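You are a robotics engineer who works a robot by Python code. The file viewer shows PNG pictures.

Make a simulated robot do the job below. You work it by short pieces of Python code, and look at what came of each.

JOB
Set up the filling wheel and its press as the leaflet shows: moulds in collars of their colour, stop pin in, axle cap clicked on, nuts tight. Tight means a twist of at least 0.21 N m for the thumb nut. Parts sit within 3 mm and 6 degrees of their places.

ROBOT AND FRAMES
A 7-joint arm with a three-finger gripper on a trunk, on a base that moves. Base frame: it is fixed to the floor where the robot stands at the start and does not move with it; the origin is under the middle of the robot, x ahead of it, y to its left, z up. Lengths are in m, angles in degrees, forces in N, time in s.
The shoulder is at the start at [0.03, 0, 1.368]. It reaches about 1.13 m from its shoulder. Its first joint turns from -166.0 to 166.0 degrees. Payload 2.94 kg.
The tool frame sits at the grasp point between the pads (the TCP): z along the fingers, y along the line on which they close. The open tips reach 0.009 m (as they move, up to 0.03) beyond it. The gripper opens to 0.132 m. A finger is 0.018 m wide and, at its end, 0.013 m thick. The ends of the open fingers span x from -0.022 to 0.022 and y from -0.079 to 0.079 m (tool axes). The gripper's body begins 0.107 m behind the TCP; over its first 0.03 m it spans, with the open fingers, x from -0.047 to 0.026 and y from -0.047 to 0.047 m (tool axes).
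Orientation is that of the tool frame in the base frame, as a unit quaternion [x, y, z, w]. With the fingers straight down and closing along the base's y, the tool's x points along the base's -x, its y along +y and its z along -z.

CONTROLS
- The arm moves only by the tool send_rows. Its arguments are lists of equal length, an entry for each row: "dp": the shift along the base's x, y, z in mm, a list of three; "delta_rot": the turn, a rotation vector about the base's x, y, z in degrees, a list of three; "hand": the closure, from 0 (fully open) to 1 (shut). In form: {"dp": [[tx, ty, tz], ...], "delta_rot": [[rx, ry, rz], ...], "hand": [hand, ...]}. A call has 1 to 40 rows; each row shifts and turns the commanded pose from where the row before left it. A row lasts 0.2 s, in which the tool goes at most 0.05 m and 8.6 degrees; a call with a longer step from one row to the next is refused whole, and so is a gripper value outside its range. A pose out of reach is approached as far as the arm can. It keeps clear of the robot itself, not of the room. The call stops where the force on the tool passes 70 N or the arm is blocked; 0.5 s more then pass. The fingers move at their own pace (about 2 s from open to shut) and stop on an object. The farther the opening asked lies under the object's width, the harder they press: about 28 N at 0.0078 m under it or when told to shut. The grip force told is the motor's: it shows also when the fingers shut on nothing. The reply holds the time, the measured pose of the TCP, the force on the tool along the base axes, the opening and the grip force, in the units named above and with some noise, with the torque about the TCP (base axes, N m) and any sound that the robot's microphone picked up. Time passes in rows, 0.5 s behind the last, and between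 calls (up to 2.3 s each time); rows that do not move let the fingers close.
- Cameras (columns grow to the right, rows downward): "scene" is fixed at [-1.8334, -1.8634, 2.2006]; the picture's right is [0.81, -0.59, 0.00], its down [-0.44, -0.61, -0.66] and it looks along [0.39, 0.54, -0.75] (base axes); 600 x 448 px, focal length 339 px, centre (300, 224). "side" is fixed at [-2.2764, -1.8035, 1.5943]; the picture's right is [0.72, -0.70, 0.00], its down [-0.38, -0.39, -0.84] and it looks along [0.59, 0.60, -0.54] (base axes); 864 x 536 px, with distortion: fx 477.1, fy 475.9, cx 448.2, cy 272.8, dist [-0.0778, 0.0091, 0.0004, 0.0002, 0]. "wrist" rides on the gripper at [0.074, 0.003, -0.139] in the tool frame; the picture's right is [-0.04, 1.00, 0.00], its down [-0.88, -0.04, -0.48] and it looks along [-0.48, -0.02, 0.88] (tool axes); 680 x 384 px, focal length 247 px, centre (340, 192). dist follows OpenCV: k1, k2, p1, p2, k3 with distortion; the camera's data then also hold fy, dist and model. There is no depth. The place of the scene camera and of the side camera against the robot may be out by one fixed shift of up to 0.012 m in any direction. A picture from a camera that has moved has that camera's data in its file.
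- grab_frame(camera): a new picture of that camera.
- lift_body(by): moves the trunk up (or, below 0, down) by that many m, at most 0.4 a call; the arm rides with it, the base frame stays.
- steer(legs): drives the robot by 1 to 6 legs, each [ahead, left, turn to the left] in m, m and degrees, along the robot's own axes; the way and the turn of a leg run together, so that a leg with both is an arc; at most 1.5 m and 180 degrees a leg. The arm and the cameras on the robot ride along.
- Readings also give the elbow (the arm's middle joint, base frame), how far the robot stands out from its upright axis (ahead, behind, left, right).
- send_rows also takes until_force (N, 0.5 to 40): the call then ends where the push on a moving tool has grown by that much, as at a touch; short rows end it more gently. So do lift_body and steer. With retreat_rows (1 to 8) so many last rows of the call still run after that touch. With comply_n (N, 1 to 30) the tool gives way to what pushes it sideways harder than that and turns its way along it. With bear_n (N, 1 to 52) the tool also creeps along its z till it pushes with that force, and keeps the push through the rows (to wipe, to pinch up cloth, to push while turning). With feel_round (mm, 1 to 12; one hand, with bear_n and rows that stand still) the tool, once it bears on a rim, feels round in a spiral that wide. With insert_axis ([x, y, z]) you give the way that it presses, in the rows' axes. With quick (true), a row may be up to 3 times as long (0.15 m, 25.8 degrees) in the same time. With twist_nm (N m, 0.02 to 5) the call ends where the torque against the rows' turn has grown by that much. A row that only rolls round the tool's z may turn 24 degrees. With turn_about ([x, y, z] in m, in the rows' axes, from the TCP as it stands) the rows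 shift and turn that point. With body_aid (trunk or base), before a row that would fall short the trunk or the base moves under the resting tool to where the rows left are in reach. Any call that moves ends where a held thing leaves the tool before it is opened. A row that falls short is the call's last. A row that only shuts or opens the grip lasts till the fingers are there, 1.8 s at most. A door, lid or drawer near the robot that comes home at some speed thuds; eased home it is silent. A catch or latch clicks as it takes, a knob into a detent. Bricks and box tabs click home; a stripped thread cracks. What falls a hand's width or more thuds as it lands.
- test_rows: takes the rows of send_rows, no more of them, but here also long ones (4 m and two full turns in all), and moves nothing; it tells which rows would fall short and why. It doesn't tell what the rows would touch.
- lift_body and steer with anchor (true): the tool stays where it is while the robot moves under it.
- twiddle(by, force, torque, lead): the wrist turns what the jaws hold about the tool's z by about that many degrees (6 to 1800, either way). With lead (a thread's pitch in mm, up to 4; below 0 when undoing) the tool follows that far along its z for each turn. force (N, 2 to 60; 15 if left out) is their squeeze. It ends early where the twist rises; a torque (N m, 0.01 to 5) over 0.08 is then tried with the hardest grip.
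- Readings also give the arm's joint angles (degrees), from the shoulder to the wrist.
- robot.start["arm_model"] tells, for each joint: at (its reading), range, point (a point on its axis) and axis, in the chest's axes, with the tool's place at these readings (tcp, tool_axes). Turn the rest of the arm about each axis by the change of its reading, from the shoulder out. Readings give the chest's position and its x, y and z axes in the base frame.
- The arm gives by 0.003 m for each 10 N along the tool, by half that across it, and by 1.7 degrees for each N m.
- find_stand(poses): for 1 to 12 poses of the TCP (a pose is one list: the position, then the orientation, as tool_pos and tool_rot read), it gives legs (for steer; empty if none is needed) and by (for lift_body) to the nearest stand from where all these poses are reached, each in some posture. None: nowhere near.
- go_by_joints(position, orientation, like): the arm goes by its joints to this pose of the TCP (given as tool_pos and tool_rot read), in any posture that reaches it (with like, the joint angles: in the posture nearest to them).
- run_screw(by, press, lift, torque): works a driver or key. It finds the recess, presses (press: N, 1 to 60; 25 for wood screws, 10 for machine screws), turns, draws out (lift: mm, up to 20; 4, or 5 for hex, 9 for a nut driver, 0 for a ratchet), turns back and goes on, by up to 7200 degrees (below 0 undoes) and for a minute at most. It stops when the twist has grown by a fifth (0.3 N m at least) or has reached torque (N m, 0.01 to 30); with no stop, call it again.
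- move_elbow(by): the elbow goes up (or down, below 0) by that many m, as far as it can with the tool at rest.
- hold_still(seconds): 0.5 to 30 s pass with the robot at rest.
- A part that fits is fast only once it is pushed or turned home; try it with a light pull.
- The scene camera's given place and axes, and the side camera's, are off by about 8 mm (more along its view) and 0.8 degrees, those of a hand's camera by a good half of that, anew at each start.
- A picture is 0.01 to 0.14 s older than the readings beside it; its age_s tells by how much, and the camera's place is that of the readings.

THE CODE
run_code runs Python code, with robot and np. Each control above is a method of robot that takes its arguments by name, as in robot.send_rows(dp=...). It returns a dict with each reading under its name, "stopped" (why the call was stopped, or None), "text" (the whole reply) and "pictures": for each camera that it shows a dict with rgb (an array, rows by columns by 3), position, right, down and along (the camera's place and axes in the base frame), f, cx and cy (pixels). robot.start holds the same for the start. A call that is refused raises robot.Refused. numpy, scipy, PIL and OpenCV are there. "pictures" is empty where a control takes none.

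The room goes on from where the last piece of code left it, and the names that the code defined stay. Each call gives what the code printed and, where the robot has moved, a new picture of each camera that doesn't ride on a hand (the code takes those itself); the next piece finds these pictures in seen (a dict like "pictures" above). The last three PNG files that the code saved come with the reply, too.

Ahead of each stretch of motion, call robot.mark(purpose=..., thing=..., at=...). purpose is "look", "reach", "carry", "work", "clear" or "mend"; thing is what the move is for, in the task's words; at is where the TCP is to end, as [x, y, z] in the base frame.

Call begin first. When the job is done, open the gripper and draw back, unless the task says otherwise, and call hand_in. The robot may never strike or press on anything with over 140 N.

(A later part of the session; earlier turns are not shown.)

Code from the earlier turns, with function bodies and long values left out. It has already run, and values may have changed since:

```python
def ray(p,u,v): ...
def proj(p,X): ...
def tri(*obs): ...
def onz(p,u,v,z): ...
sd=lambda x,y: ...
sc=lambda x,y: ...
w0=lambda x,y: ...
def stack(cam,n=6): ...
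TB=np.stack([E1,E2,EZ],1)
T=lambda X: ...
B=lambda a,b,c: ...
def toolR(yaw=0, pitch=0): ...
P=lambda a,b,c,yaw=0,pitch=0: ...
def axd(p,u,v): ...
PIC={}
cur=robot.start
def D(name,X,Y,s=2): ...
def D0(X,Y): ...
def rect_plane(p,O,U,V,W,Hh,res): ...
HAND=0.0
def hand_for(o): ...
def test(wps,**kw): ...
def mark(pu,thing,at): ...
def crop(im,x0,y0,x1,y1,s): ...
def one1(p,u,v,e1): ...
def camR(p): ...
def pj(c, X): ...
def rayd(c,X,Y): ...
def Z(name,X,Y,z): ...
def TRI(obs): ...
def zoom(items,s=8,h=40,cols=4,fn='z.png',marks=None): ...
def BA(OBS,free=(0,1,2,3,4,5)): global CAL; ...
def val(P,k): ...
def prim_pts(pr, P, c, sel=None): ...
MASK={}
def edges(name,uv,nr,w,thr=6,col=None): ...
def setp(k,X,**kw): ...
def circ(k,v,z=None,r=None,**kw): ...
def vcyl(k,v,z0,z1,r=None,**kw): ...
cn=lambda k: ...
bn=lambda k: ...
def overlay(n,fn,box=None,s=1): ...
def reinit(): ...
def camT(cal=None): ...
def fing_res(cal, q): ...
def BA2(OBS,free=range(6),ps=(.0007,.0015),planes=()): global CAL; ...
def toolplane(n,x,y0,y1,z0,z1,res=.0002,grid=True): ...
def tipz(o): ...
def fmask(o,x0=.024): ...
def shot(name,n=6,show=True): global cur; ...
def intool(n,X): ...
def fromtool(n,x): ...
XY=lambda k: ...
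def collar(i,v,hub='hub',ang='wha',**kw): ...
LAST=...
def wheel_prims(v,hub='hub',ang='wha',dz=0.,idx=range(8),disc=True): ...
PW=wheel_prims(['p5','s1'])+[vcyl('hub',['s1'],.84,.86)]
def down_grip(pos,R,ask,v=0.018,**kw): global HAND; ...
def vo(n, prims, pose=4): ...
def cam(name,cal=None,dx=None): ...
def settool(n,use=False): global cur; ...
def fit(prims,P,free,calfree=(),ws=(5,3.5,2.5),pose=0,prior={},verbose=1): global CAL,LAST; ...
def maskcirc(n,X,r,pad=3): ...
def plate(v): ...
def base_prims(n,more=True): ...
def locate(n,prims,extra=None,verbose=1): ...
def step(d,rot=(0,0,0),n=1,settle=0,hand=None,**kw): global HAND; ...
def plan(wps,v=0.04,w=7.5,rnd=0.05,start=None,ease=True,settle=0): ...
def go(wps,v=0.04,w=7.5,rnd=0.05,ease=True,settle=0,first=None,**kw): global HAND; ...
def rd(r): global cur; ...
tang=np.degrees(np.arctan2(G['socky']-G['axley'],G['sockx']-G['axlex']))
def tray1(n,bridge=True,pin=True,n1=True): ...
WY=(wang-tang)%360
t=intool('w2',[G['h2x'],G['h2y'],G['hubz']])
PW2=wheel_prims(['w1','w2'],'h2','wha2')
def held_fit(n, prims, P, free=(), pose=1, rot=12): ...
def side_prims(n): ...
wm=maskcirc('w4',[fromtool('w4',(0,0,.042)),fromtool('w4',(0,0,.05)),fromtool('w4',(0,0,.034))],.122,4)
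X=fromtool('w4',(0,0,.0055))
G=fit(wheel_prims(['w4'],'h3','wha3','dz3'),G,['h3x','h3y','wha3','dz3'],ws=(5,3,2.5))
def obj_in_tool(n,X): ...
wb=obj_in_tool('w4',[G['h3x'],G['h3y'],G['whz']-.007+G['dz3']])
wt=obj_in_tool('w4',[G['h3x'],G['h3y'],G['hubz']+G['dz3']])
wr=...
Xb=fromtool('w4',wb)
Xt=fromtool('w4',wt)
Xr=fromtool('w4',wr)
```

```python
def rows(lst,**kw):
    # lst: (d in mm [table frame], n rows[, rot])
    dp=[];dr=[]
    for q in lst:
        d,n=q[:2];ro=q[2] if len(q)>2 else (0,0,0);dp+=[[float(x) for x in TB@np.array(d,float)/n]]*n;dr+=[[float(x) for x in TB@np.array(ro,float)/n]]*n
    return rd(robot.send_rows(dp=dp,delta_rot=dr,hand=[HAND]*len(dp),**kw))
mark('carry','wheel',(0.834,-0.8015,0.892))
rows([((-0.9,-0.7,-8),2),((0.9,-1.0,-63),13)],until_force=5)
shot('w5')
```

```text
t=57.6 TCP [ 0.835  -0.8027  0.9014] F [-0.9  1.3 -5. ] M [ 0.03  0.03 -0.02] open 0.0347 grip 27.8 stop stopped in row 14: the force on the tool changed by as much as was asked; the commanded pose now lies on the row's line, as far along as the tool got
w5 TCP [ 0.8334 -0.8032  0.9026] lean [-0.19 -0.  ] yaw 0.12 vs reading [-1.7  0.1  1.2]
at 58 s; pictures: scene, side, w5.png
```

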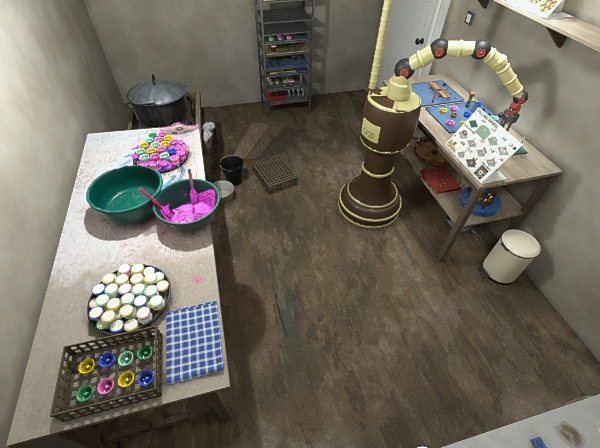

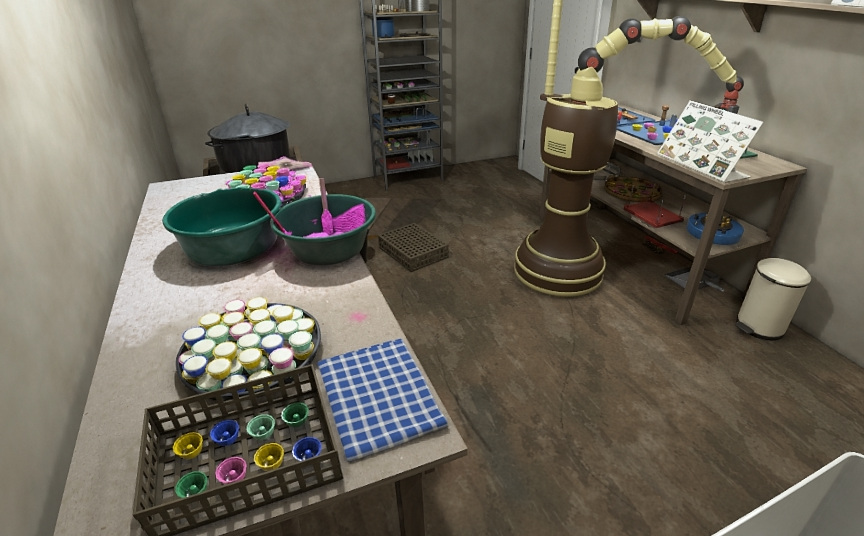

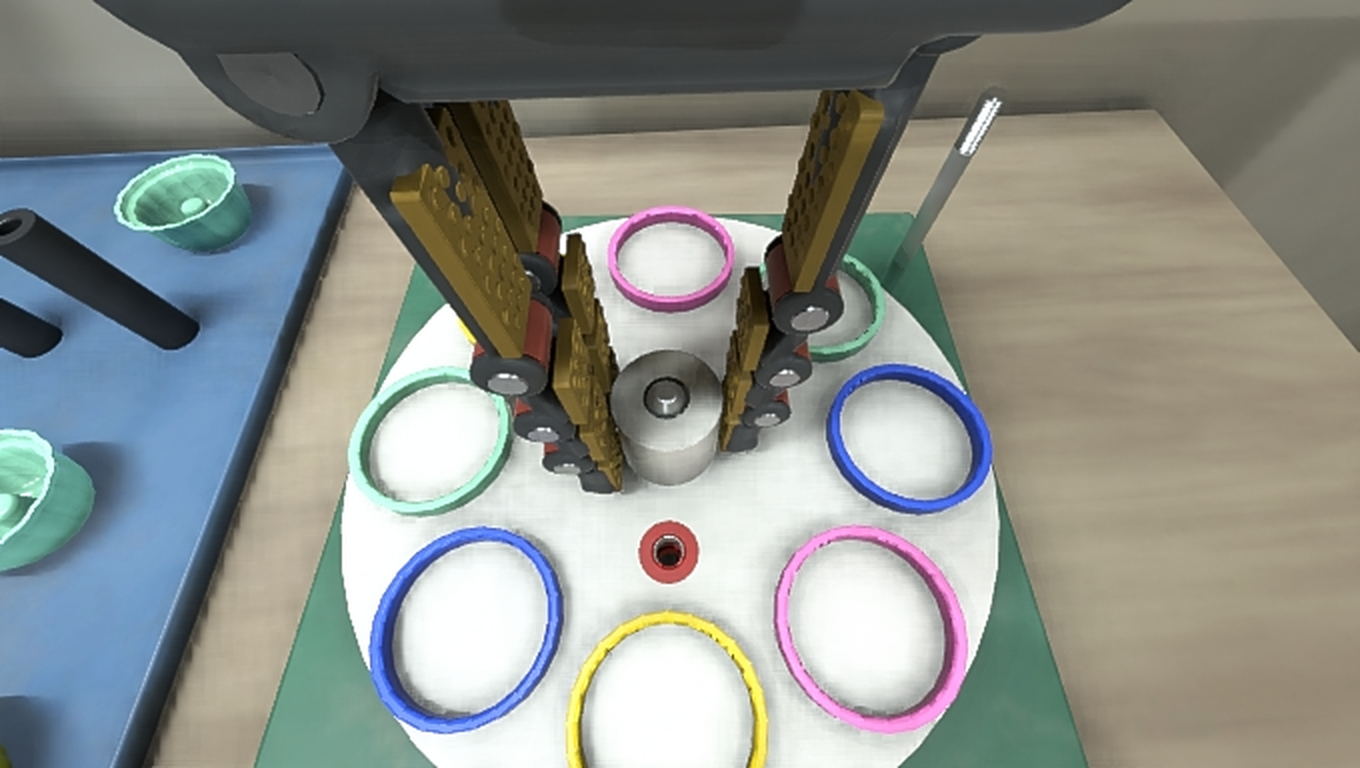

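```python
rows([((-0.35,0.5,-1.5),1),((0,0,-11.5),5)],until_force=7)
shot('w6',show=False)
wm=maskcirc('w6',[fromtool('w6',(0,0,.042)),fromtool('w6',(0,0,.05)),fromtool('w6',(0,0,.034))],.122,4)
locate('w6',[dict(p,n=50) for p in plate(['w6'])]+[vcyl('pR',['w6'],.86,.93)]+side_prims('w6'),wm)
Xb=fromtool('w6',wb);Xr=fromtool('w6',wr);print('bottom',Xb,'red',Xr,'socket',XY('sock'))
zoom([('w6',668,400),('w6',668,552)],s=12,h=25,cols=2)
```

```text
t=59.3 TCP [ 0.8337 -0.8023  0.8952] F [ 0.8  0.4 -3.1] M [ 0.01 -0.03 -0.01] open 0.0347 grip 28.0 stop stopped in row 6: the force on the tool changed by as much as was asked; the commanded pose now lies on the row's line, as far along as the tool got
w6 TCP [ 0.8332 -0.8017  0.8962] lean [-0.04  0.  ] yaw 0.17 vs reading [-0.3  0.7  1. ]
points 88, rms 0.17
{'w6': [0.96, -0.44, -0.92, -0.04, -0.0, -0.01]}
w6 located TCP [ 0.8342 -0.8023  0.8952] lean [-0.03 -0.04] yaw 0.16
bottom [ 0.8349 -0.8018  0.8464] red [ 0.7939 -0.8003  0.8465] socket [ 0.7934 -0.7998]
at 59 s; pictures: scene, side, z.png
```

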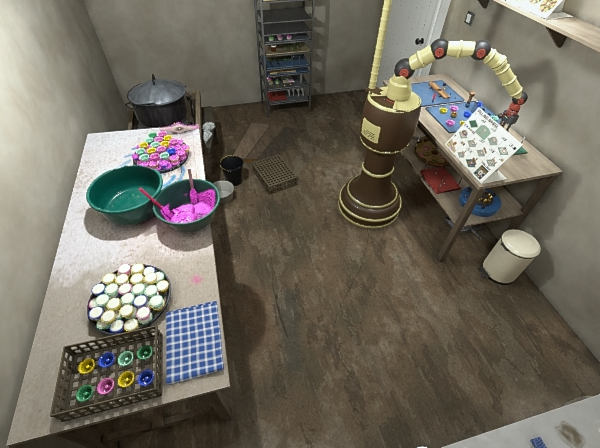

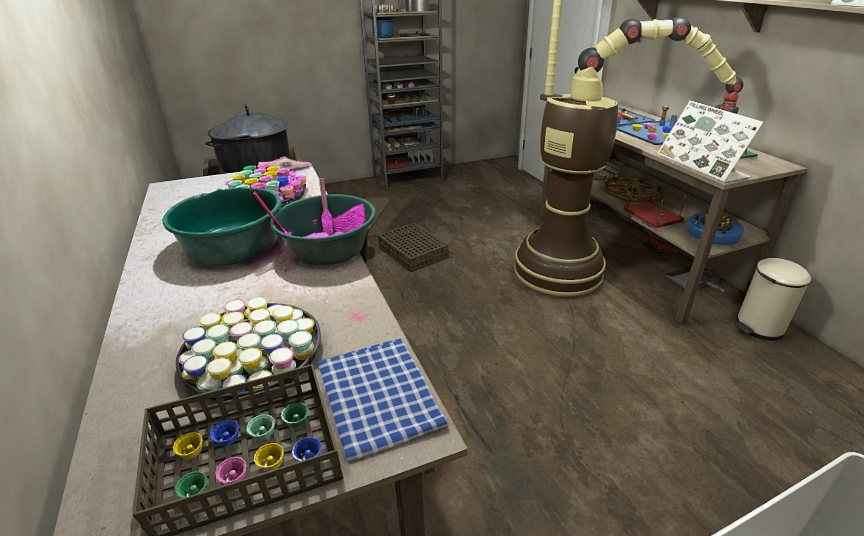

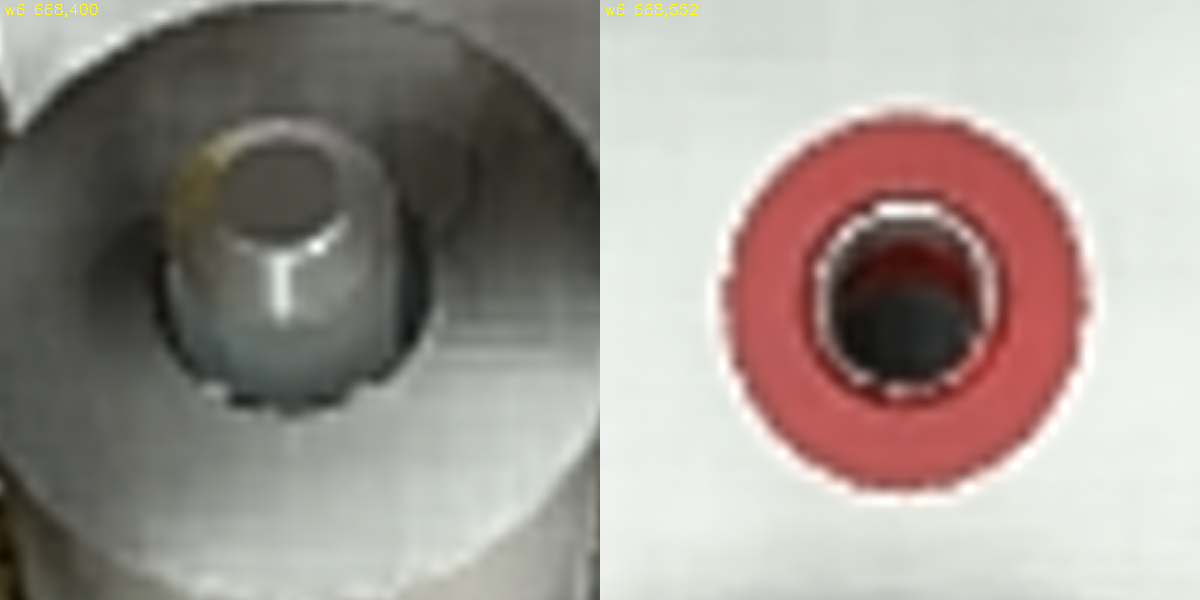

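```python
G['pinz']=TRI({'p5':(513,589),'w1':(1243,619),'w3':(1279,531),'p4':(37,584)})[2];print(G['pinz'])
mark('clear','wheel',(0.834,-0.802,0.97))
HAND=hand_for(.024);r=rd(robot.send_rows(dp=[[0,0,-.8],[0,0,0]],delta_rot=[[0,0,0]]*2,hand=[HAND,hand_for(.047)]));HAND=hand_for(.047)
mark('reach','stop pin',(G['pinx'],G['piny'],0.895))
go([((0.834,-0.802,0.99),toolR(0)),((0.77,-0.55,1.0),toolR(8),hand_for(.03)),((G['pinx'],G['piny']-.01,0.985),toolR(20)),((G['pinx'],G['piny'],0.936),toolR(20))],rnd=[.04,.1,.04],settle=2)
shot('q1')
```

```text
0.8916619152405653
t=60.2 TCP [ 0.8329 -0.8017  0.8955] F [-0.  -0.2 -0.1] M [-0.02 -0.04  0.01] open 0.0471 grip 0.0 stop None
t=65.9 TCP [ 0.6795 -0.1806  0.9334] F [ 0.2 -0.   0.1] M [0.01 0.   0.  ] open 0.0305 grip 0.0 stop None
   rows 25 off target [ 1.9 -0.6 -2.6] j [-5.4, 22.1, 37.4, 88.5, 0.0, 31.6, 8.6]
q1 TCP [ 0.6792 -0.1815  0.9346] lean [ 0.19 -0.  ] yaw 19.83 vs reading [-0.6 -0.7  1.2]
at 66 s; pictures: scene, side, q1.png
```

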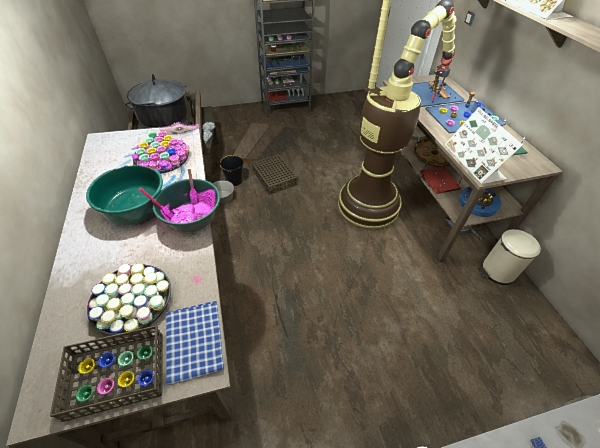

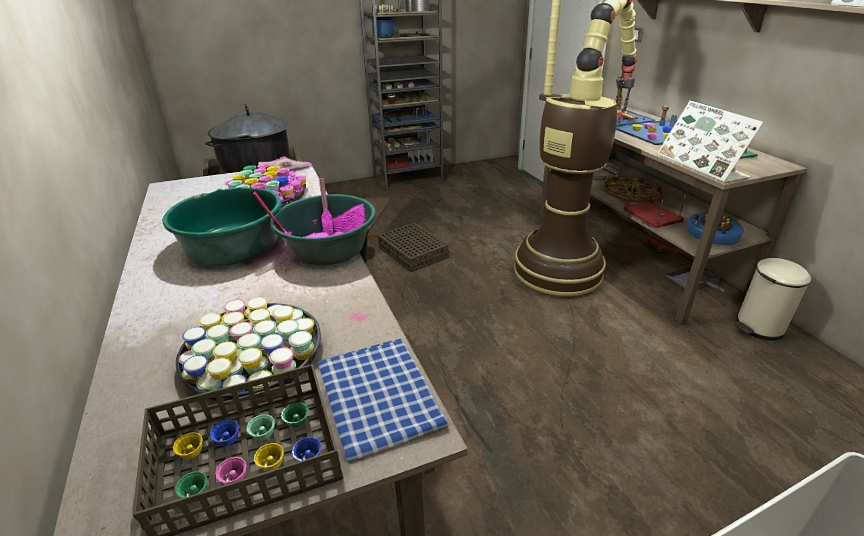

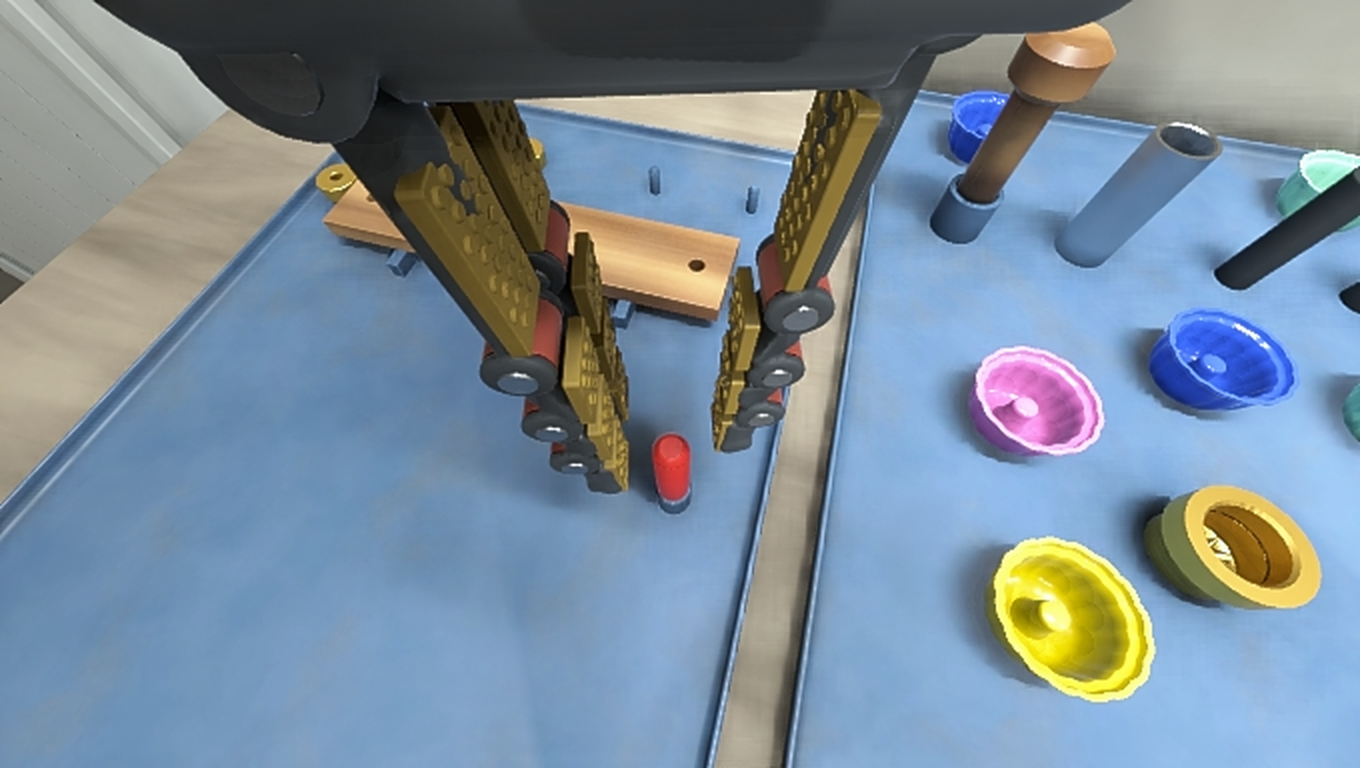

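```python
mo=lambda k,n,**kw:circ(k,[n],z='moz',r='mor',side='far',lim=-.2,w=.5,**kw)
n='q1'
locate(n,tray1(n,pin=False,n1=False)+[vcyl('slA',[n],.83,.87,r='slr'),vcyl('spr',[n],.83,.9),mo('pink2',n),mo('yel1',n),mo('blue1',n)],verbose=2)
print('pin top',TRI({'p5':(513,589),'w1':(1243,619),'w3':(1279,531),'q1':(671.5,447)}),Z(n,671.5,447,G['pinz']),XY('pin'))
G['pinsh']=.843;G['phr']=.008
G=fit([vcyl('pin',['q1','w1','w3','p5'],.85,.885),circ('pin',['w1','w3','q1'],z='pinsh',side='near',lim=.3,n=24)],G,['pinx','piny','pinr','pinsh'],verbose=2)
setp('pl',TRI({'q1':(1071,42),'p5':(1057,477)}));setp('bu',TRI({'q1':(1251,547),'p4':(501,566.5)}),r=.024,ri=.016)
print('plunger top',G['plx'],G['ply'],G['plz'],'bush',G['bux'],G['buy'],G['buz'],'spring',TRI({'q1':(1189,143),'p5':(1162,629),'p4':(510,276)}))
zoom([('q1',671,470),('q1',1060,70),('q1',975,200),('q1',1235,547),('q1',1185,150),('p5',1050,480),('p5',960,520),('p4',502,566)],s=3,h=55,cols=4,marks=LAST)
```

```text
bh2/q1:12:0.28 brF/q1:9:0.49 slAV/q1:20:0.61 sprV/q1:20:0.27 pink2/q1:23:1.05 yel1/q1:22:1.80 blue1/q1:18:1.98
{'q1': [0.28, 0.79, 0.16, -0.01, 0.03, 0.18]}
q1 located TCP [ 0.6793 -0.1805  0.9348] lean [ 0.16 -0.01] yaw 20.00
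pin top [ 0.6777 -0.1807  0.8919] [ 0.678  -0.181   0.8917] [ 0.6775 -0.18  ]
pinx=0.6780(0.1) piny=-0.1809(0.1) pinr=0.0074(0.0) pinsh=0.8424(0.2)
pinV/q1:20:0.52 pinV/w1:20:1.13 pinV/w3:16:2.13 pinV/p5:20:0.86 pin/w1:7:0.84 pin/w3:8:1.03 pin/q1:10:0.50
plunger top 0.9119370953027561 -0.30516129253820407 0.9411395740410928 bush 0.7226816668663183 -0.4222983827450893 0.8540452029325467 spring [ 0.9148 -0.3863  0.9041]
at 66 s; pictures: z.png
```

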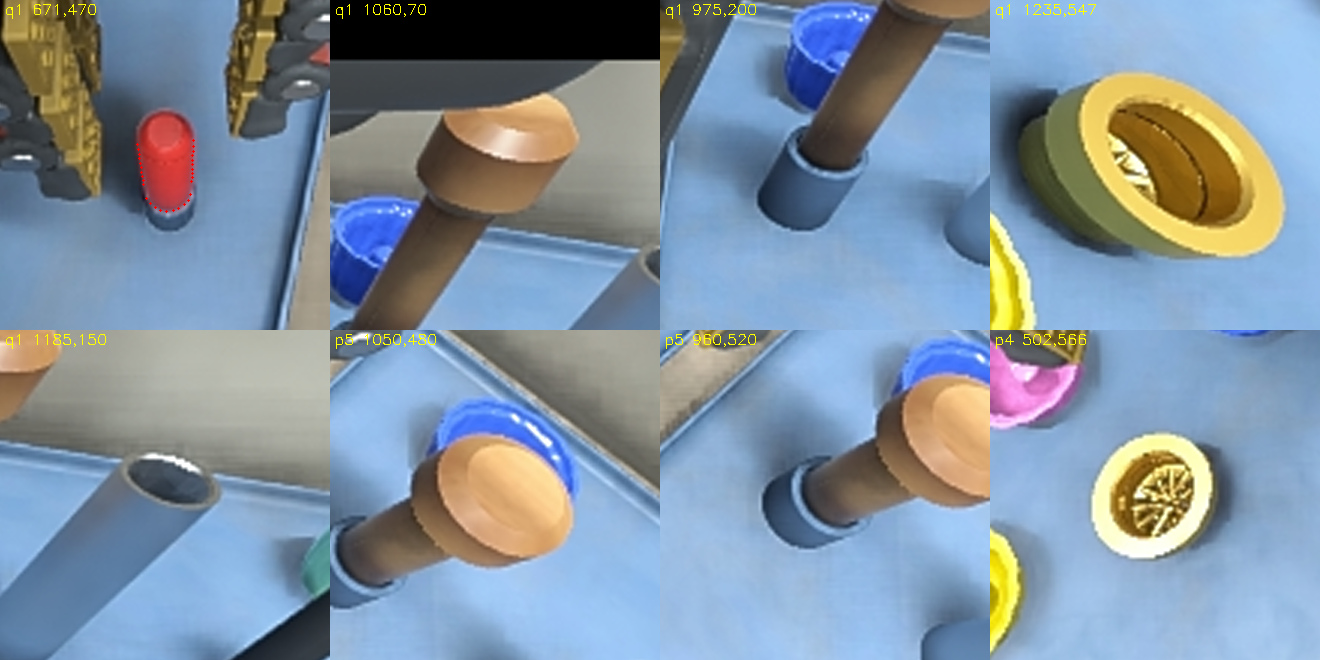

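```python
mark('reach','stop pin',(G['pinx'],G['piny'],0.897))
down_grip((G['pinx']+.0003,G['piny'],0.897),toolR(20),0.008,v=.016)
shot('q2',show=False);n='q2'
locate(n,tray1(n,pin=False,n1=False)+[vcyl('slA',[n],.83,.87,r='slr'),vcyl('spr',[n],.83,.88),mo('pink2',n),mo('yel1',n),mo('blue1',n)])
print(intool(n,[G['pinx'],G['piny'],G['pinz']]))
zoom([('q2',668,430)],s=8,h=50,cols=1,marks={'q2':[pj(cam(n),[[G['pinx'],G['piny'],z] for z in np.linspace(.8424,G['pinz'],8)])]})
```

```text
t=68.7 TCP [ 0.6812 -0.1821  0.8963] F [ 0.   0.3 -0.1] M [-0.01 -0.03 -0.01] open 0.0142 grip 17.0 stop None
q2 TCP [ 0.6777 -0.1833  0.8963] lean [-0.01 -0.01] yaw 19.74 vs reading [-3.7  0.2 -0. ]
points 83, rms 0.71
{'q2': [1.02, 1.87, 1.32, 0.04, -0.05, 0.13]}
q2 located TCP [ 0.6788 -0.1812  0.8977] lean [0.05 0.03] yaw 19.87
[0.0007 0.0006 0.006 ]
at 69 s; pictures: scene, side, z.png
```

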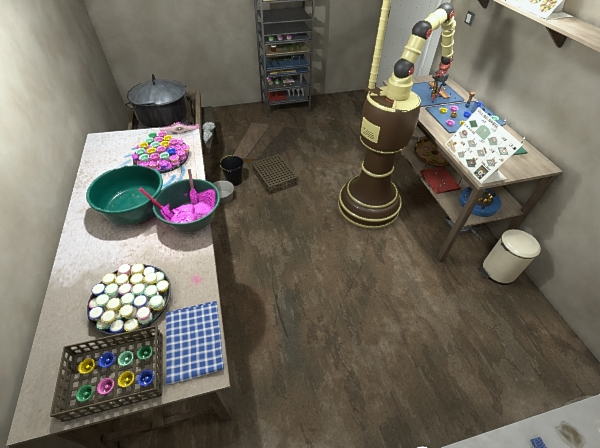

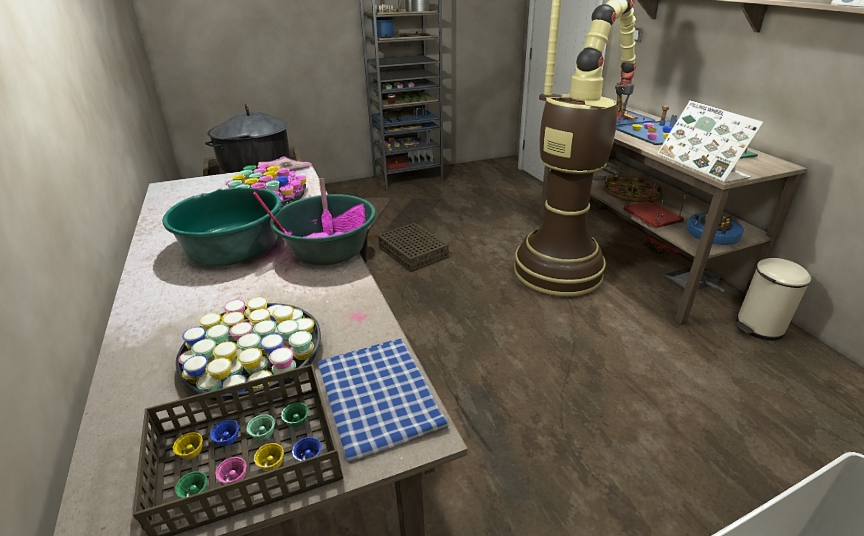

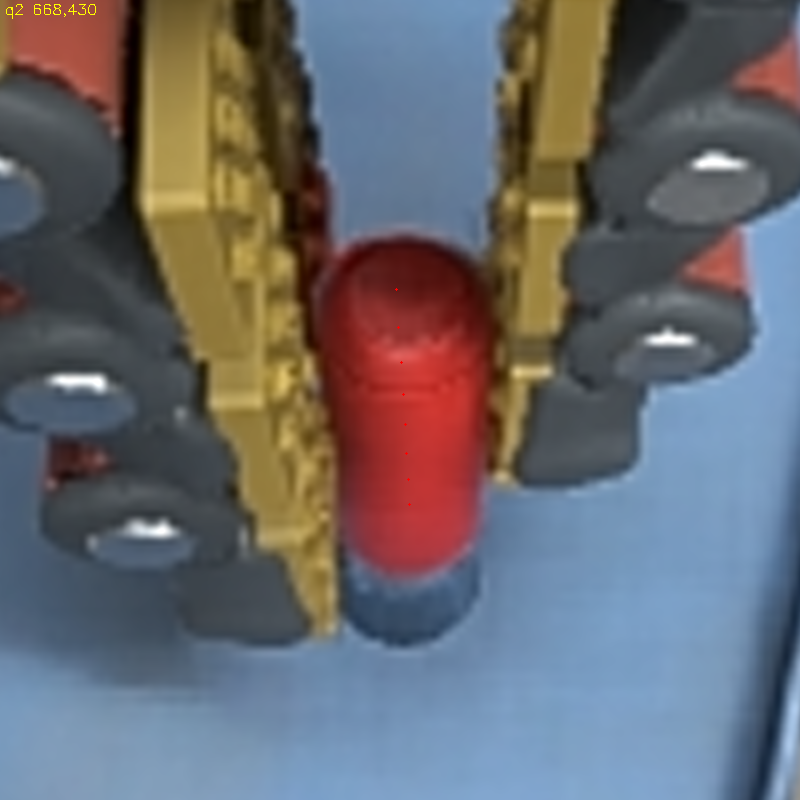

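```python
print('leaflet top R',TRI({'p3':(1186,720),'p1':(1148,141)}),'top L',TRI({'p4':(977,730),'p0':(1360-180,768-735)}))
mark('carry','stop pin',(G['sockx'],G['socky'],0.945))
go([((0.6786,-0.1812,0.985),toolR(20)),((0.765,-0.55,1.0),toolR(20)),((G['sockx'],G['socky'],0.995),toolR(20)),((G['sockx'],G['socky'],0.946),toolR(20))],rnd=[.04,.15,.04],settle=3)
shot('q3')
```

```text
leaflet top R [ 0.6971 -1.1086  0.9991] top L [ 0.6701 -0.6839  1.0434]
t=74.7 TCP [ 0.7945 -0.7998  0.9442] F [-0.1 -0.2 -0.4] M [ 0.    0.04 -0.02] open 0.0142 grip 17.3 stop None
   rows 26 off target [ 1.1 -0.  -1.8] j [53.3, 39.9, 27.1, 66.3, 0.1, 46.6, -50.2]
q3 TCP [ 0.7944 -0.7988  0.945 ] lean [-0.16  0.16] yaw 19.78 vs reading [0.3 1.  0.8]
at 75 s; pictures: scene, side, q3.png
```

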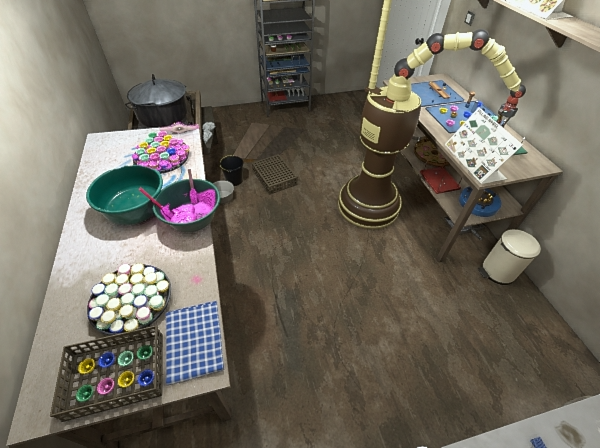

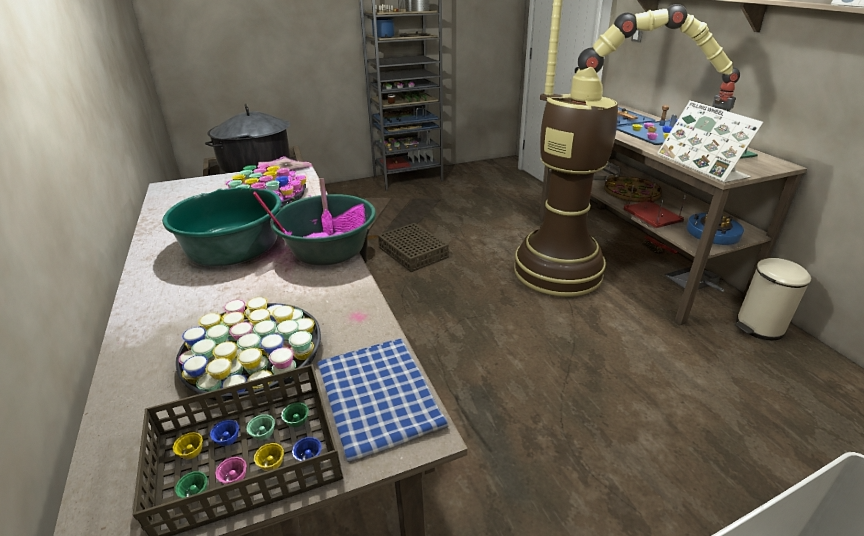

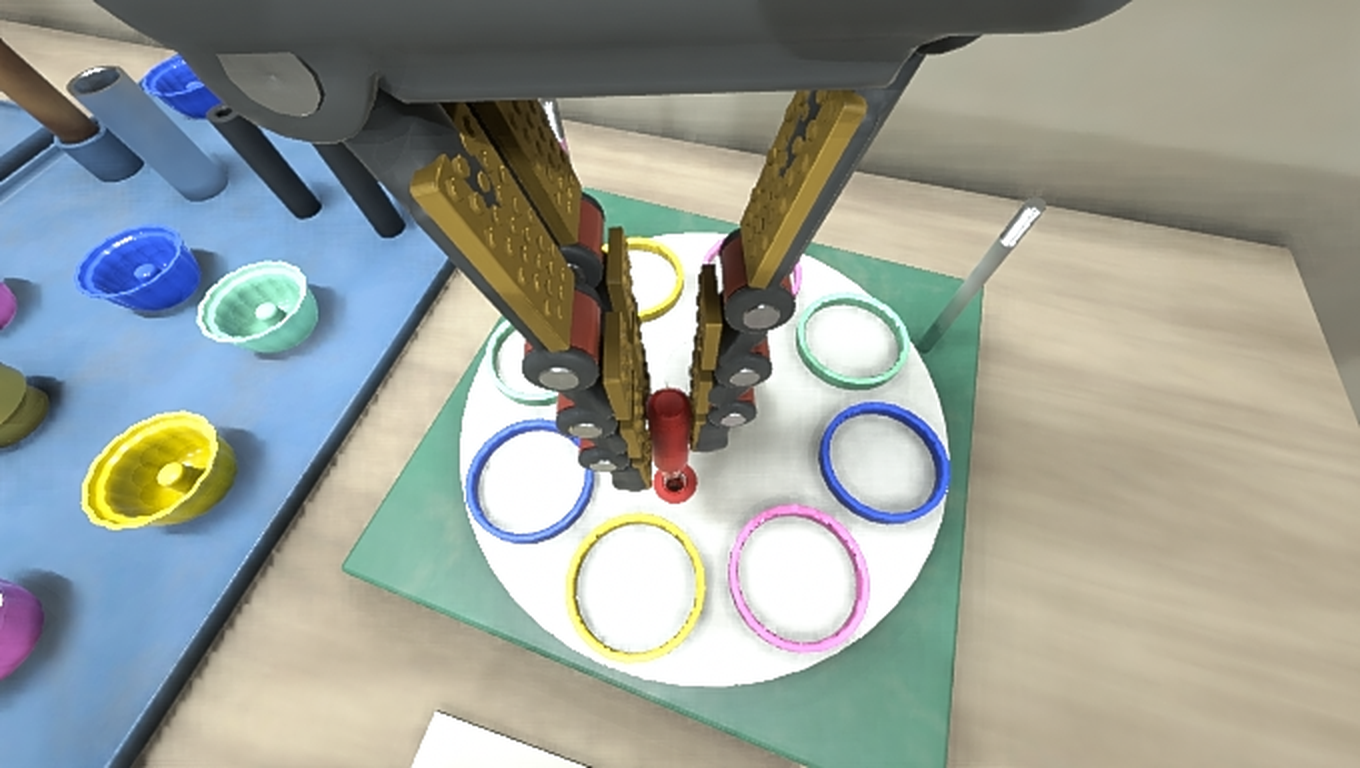

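```python
n='q3'
print('white corner',TRI({'p4':(977,730),'q3':(437,711)}),'leaflet TL',TRI({'p2':(0,42),'p0':(1360-180,768-735)}),Z('p0',1360-180,768-735,1.075),Z('p1',1148,141,1.075))
X=TRI({'p2':(868,88),'p1':(1078,262)});print('edge pt',X,'BR',TRI({'p2':(882,646),'p1':(943,477)}),'BL',TRI({'p2':(5,708),'p1':(555,360)}),'2',TRI({'p2':(426,122),'p1':(818,142)}))
G['h4x'],G['h4y']=XY('axle');G['wha4']=np.radians(tang)/10;G['dz4']=.0222
wm=maskcirc(n,[(G['axlex'],G['axley'],.844),(G['axlex'],G['axley'],.862)],.122,4)
locate(n,[dict(p,n=40) for p in plate([n])]+[vcyl('pR',[n],.85,.93),vcyl('slA',[n],.83,.87,r='slr'),vcyl('slB',[n],.83,.86,r='slr'),vcyl('spr',[n],.83,.89)],wm)
m0=MASK[n].copy();MASK[n]=m0|maskcirc(n,[fromtool(n,(0,0,.006)),fromtool(n,(0,0,.056))],.0078,1)|maskcirc(n,[fromtool(n,(0,0,.05)),fromtool(n,(0,0,.075))],.0045,1)
G=fit(wheel_prims([n],'h4','wha4','dz4'),G,['h4x','h4y','wha4','dz4'],ws=(4,3,2.5));MASK[n]=m0
red=XY('h4')+G['redR']*np.array([np.cos(G['wha4']*10),np.sin(G['wha4']*10)]);print('red hole',red,'socket',XY('sock'),np.degrees(G['wha4']*10),'disc',G['whz']+G['dz4'])
a=np.arange(24)*np.pi/12;ring=lambda C,r:np.asarray(C)+r*np.stack([np.cos(a),np.sin(a),0*a],1)
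mk=[pj(camT(),ring((0,.0006,z),r)) for z,r in((.006,.005),(.0555,.0074),(.075,.0042))]
zoom([(n,672,445)],s=12,h=36,cols=1,marks={n:mk},fn='z1.png');zoom([(n,672,470)],s=24,h=18,cols=1,fn='z2.png')
```

```text
white corner [ 0.6725 -0.7263  0.8194] leaflet TL [ 0.6552 -0.7389  1.0791] [ 0.6502 -0.7358  1.075 ] [ 0.6556 -1.1538  1.075 ]
edge pt [ 0.5391 -1.1158  1.064 ] BR [ 0.4703 -1.1341  0.867 ] BL [ 0.4797 -0.7344  0.8256] 2 [ 0.6158 -0.9443  1.0502]
points 57, rms 0.43
{'q3': [-1.13, -0.17, 1.17, 0.02, 0.0, -0.01]}
q3 located TCP [ 0.7933 -0.7989  0.9461] lean [-0.16  0.18] yaw 19.76
h4x=0.8339(0.0) h4y=-0.8011(0.0) wha4=0.3103(0.0) dz4=0.0241(0.1)
points 324, rms 0.44
red hole [ 0.7928 -0.7995] socket [ 0.7934 -0.7998] 177.77690148189757 disc 0.8552236863459047
at 75 s; pictures: z1.png, z2.png
```

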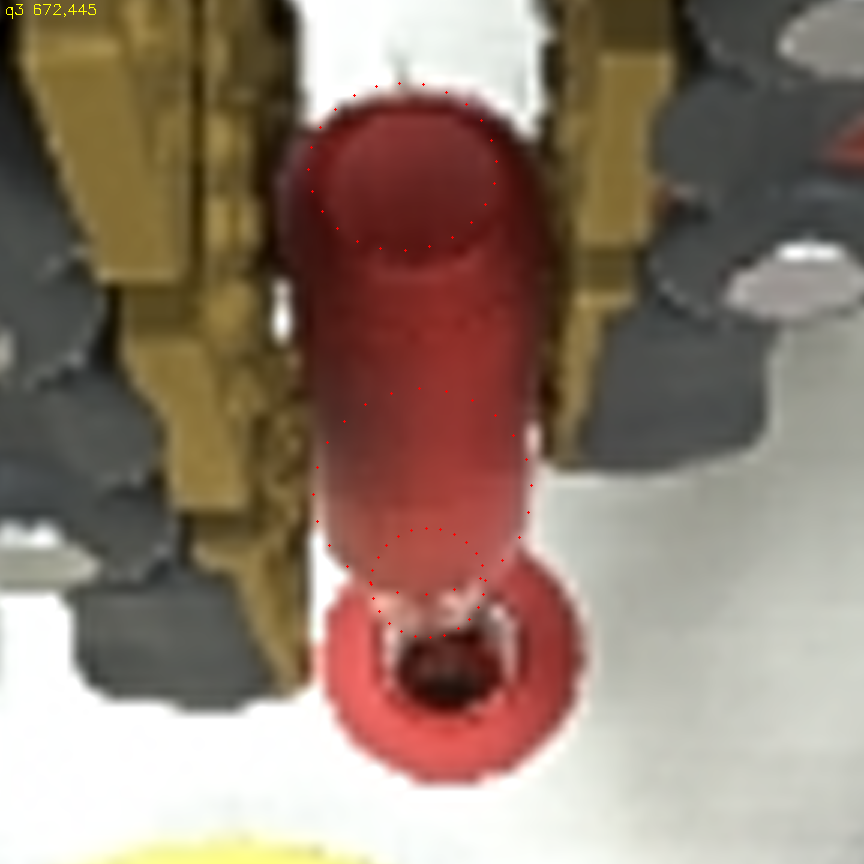

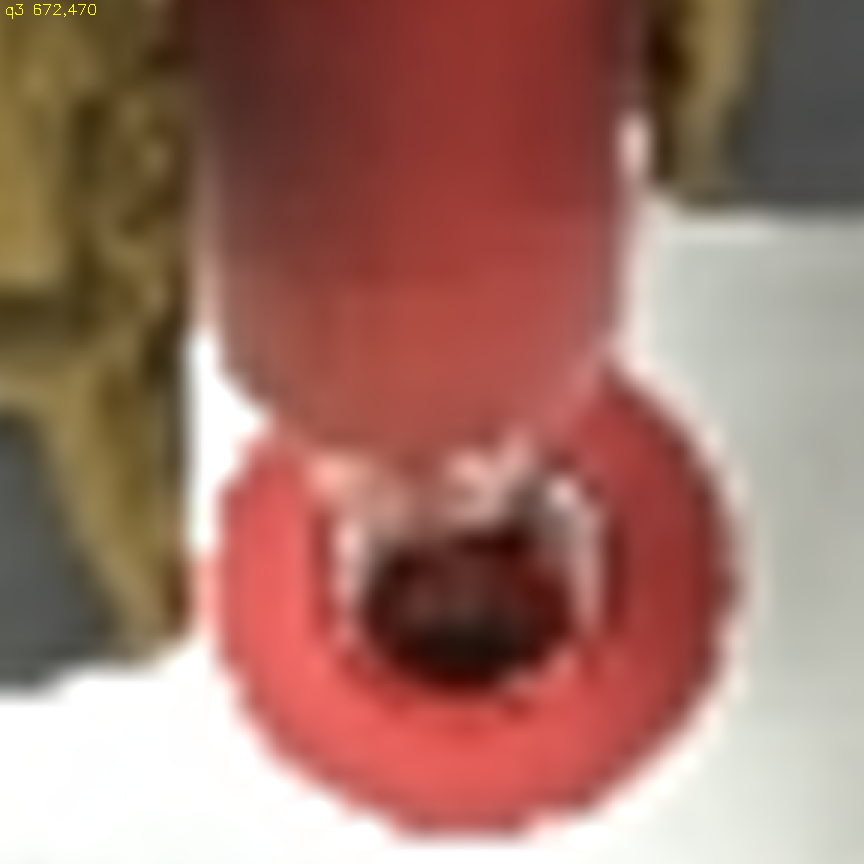

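```python
tip=fromtool(n,(-.0002,.0008,.075));d=(np.array([.7930,-.7996])-tip[:2])*1000;print(tip,d)
mark('work','stop pin',(0.7934,-0.8,0.91))
rows([((d[0],d[1],-8),2),((0.2,-0.2,-31),8)],until_force=6)
shot('q4',show=False);n='q4'
locate(n,[dict(p,n=40) for p in wheel_prims([n],'h4','wha4','dz4',idx=range(8))[:-3]])
zoom([(n,672,445)],s=10,h=45,cols=1,fn='z1.png')
```

```text
[ 0.793  -0.7979  0.8712] [ 0.025  -1.7436]
t=77.1 TCP [ 0.7924 -0.8021  0.9072] F [0.5 0.9 4.7] M [ 0.04 -0.    0.01] open 0.0142 grip 16.9 stop None
q4 TCP [ 0.7914 -0.8008  0.9068] lean [-0.09  0.23] yaw 19.90 vs reading [-0.4  1.6 -0.4]
points 334, rms 0.59
{'q4': [1.16, 0.63, 1.89, 0.14, 0.02, -0.41]}
q4 located TCP [ 0.7927 -0.8003  0.9087] lean [-0.11  0.38] yaw 19.50
at 77 s; pictures: scene, side, z1.png
```

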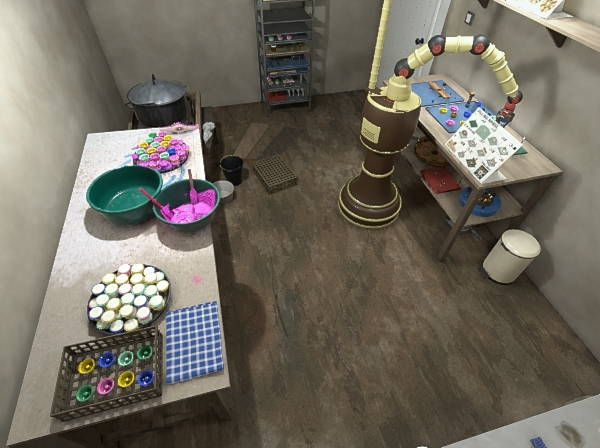

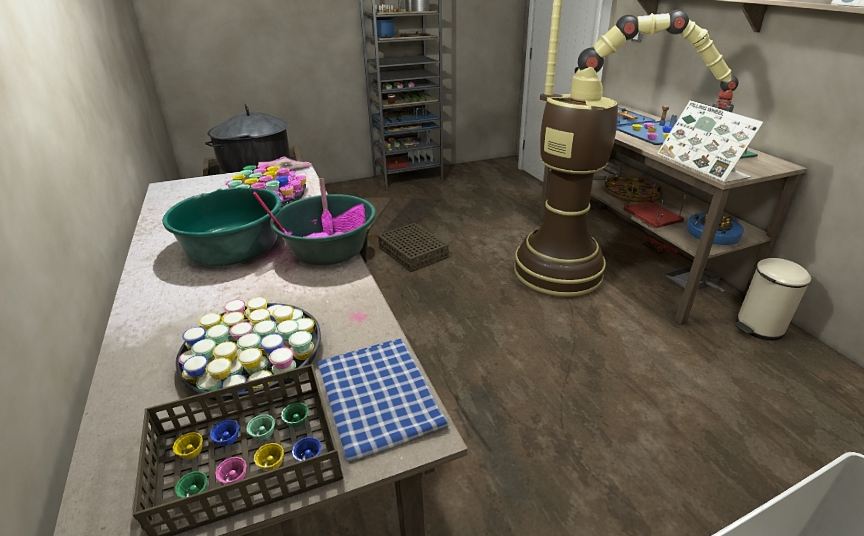

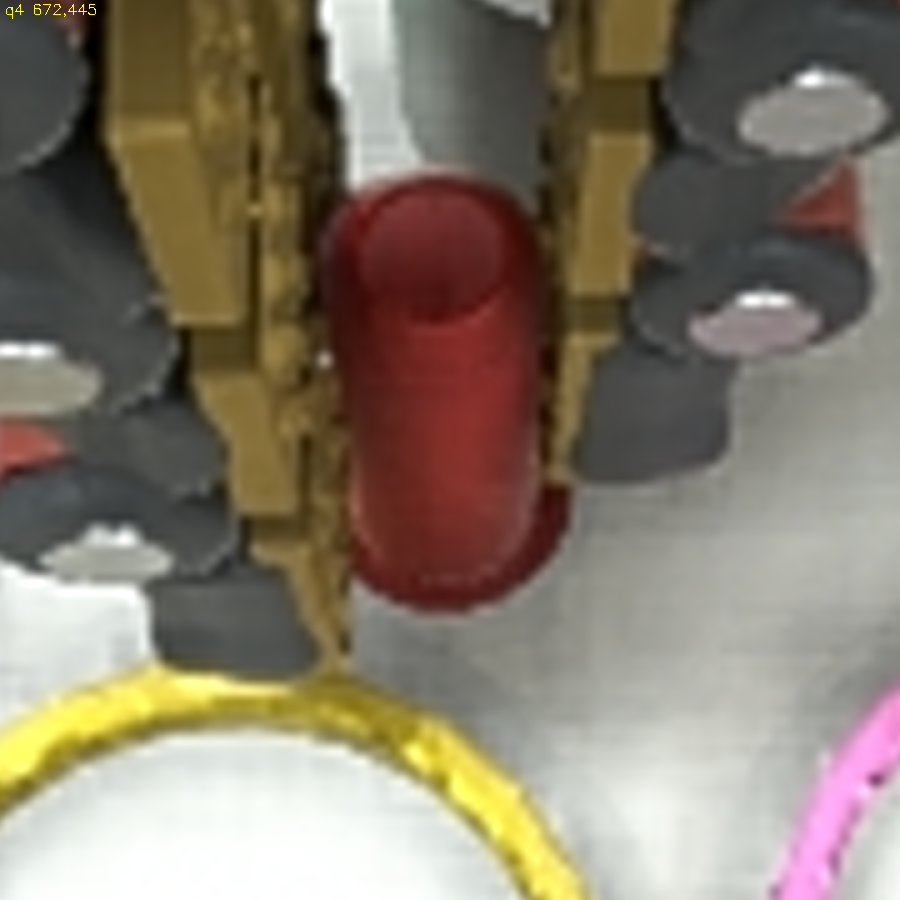

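```python
print('table edge',Z('w1',65,388,.8194),Z('w1',318,768,.8194),Z('p2',930,682,.8194),Z('p2',0,738,.8194),Z('p0',1360-480,768-404,.8194),'robot',T(list(cur['robot x, y, heading'][:2])+[0]))
print('tray corner',TRI({'w1':(1322,278),'s1':(850,648),'s2':(892,648),'w3':(1356,200)}),Z('s1',748,100,.827),Z('s1',800,350,.827))
def drive(d):
    h=np.radians(cur['robot x, y, heading'][2]);w=TB@np.array([d[0],d[1],0]);a=w[0]*np.cos(h)+w[1]*np.sin(h);l=-w[0]*np.sin(h)+w[1]*np.cos(h)
    r=rd(robot.steer(legs=[[float(a),float(l),0]]));print('   robot',T(list(r['robot x, y, heading'][:2])+[0]),r['robot x, y, heading'][2]);return r
mark('clear','stop pin',(0.79,-0.79,0.99))
go([((0.7927,-0.8003,0.96),toolR(20)),((0.78,-0.72,1.0),toolR(15),hand_for(.038))],first=.028,rnd=.02)
mark('reach','axle cap',(G['capx'],G['capy'],0.858))
drive((0.025,0.105))
wps=[((0.80,-0.25,1.01),toolR(8)),((G['capx']-.01,G['capy']-.02,0.97),toolR(0)),((G['capx'],G['capy'],0.895),toolR(0))]
test(wps)
```

```text
table edge [0.4396 0.2611 0.8194] [0.4448 0.0128 0.8194] [ 0.4768 -1.17    0.8194] [ 0.4718 -0.7373  0.8194] [ 0.4382 -0.6183  0.8194] robot [ 0.1632 -0.4576  0.    ]
tray corner [ 0.9431 -0.2138  0.8323] [0.9406 0.1092 0.827 ] [ 0.946 -0.088  0.827]
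t=80.3 TCP [ 0.7815 -0.7204  0.9963] F [-0.2  0.8  0.3] M [ 0.02 -0.    0.  ] open 0.0388 grip 0.1 stop None
   rows 7 off target [ 1.5 -0.4 -3.7] j [47.8, 29.1, 29.3, 75.7, -0.3, 45.7, -40.2]
t=81.9 TCP [ 0.8059 -0.6146  0.9965] F [-0.2 -0.2  0.7] M [-0.    0.01  0.  ] open 0.0388 grip 0.0 stop None
   robot [ 0.1899 -0.3555  0.    ] 0.2
every row is in reach
at 82 s; pictures: scene, side
```

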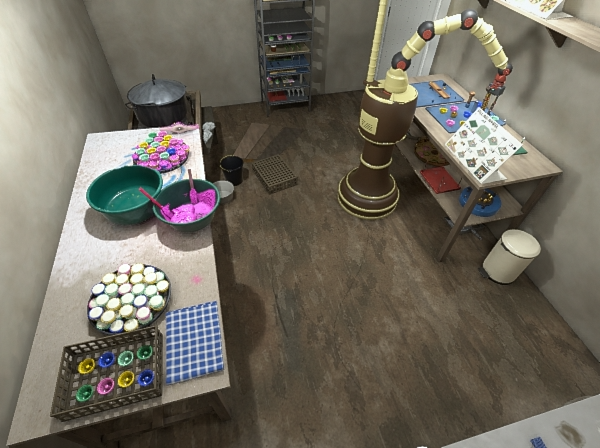

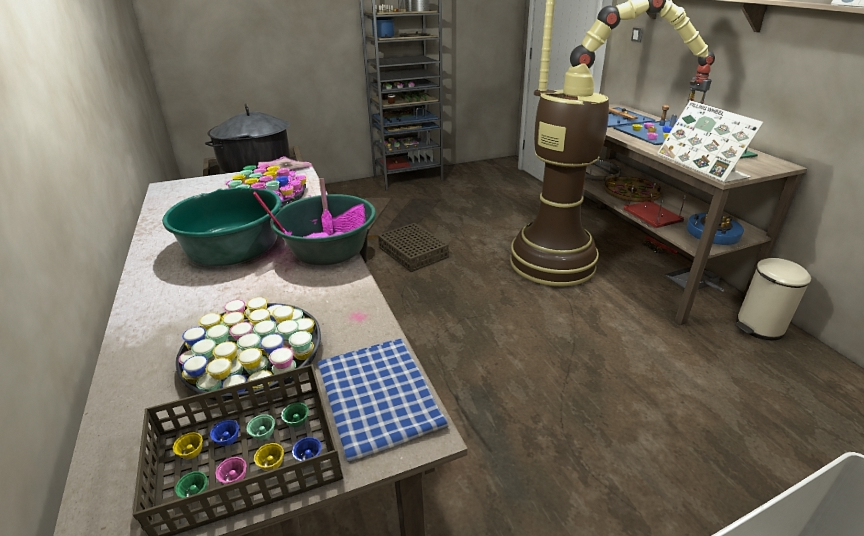

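```python
shot('c0',show=False)
go([((0.80,-0.25,1.01),toolR(15)),((G['capx']-.01,G['capy']-.02,0.96),toolR(15),hand_for(.035)),((G['capx'],G['capy'],0.888),toolR(15))],rnd=[.1,.05],settle=2)
shot('c1')
```

```text
c0 TCP [ 0.8054 -0.616   0.9976] lean [-0.22 -0.24] yaw 15.52 vs reading [-1.  -1.1  1.1]
t=87.8 TCP [0.9151 0.0576 0.8877] F [ 0.2 -0.  -0.2] M [-0.    0.01  0.02] open 0.0352 grip 0.1 stop None
   rows 25 off target [ 0.  -0.4 -0.3] j [-6.8, 63.4, 16.3, 42.6, 0.0, 57.2, 14.7]
c1 TCP [0.9148 0.0573 0.8874] lean [0.1  0.08] yaw 14.79 vs reading [-0.4 -0.2 -0.3]
at 88 s; pictures: scene, side, c1.png
```

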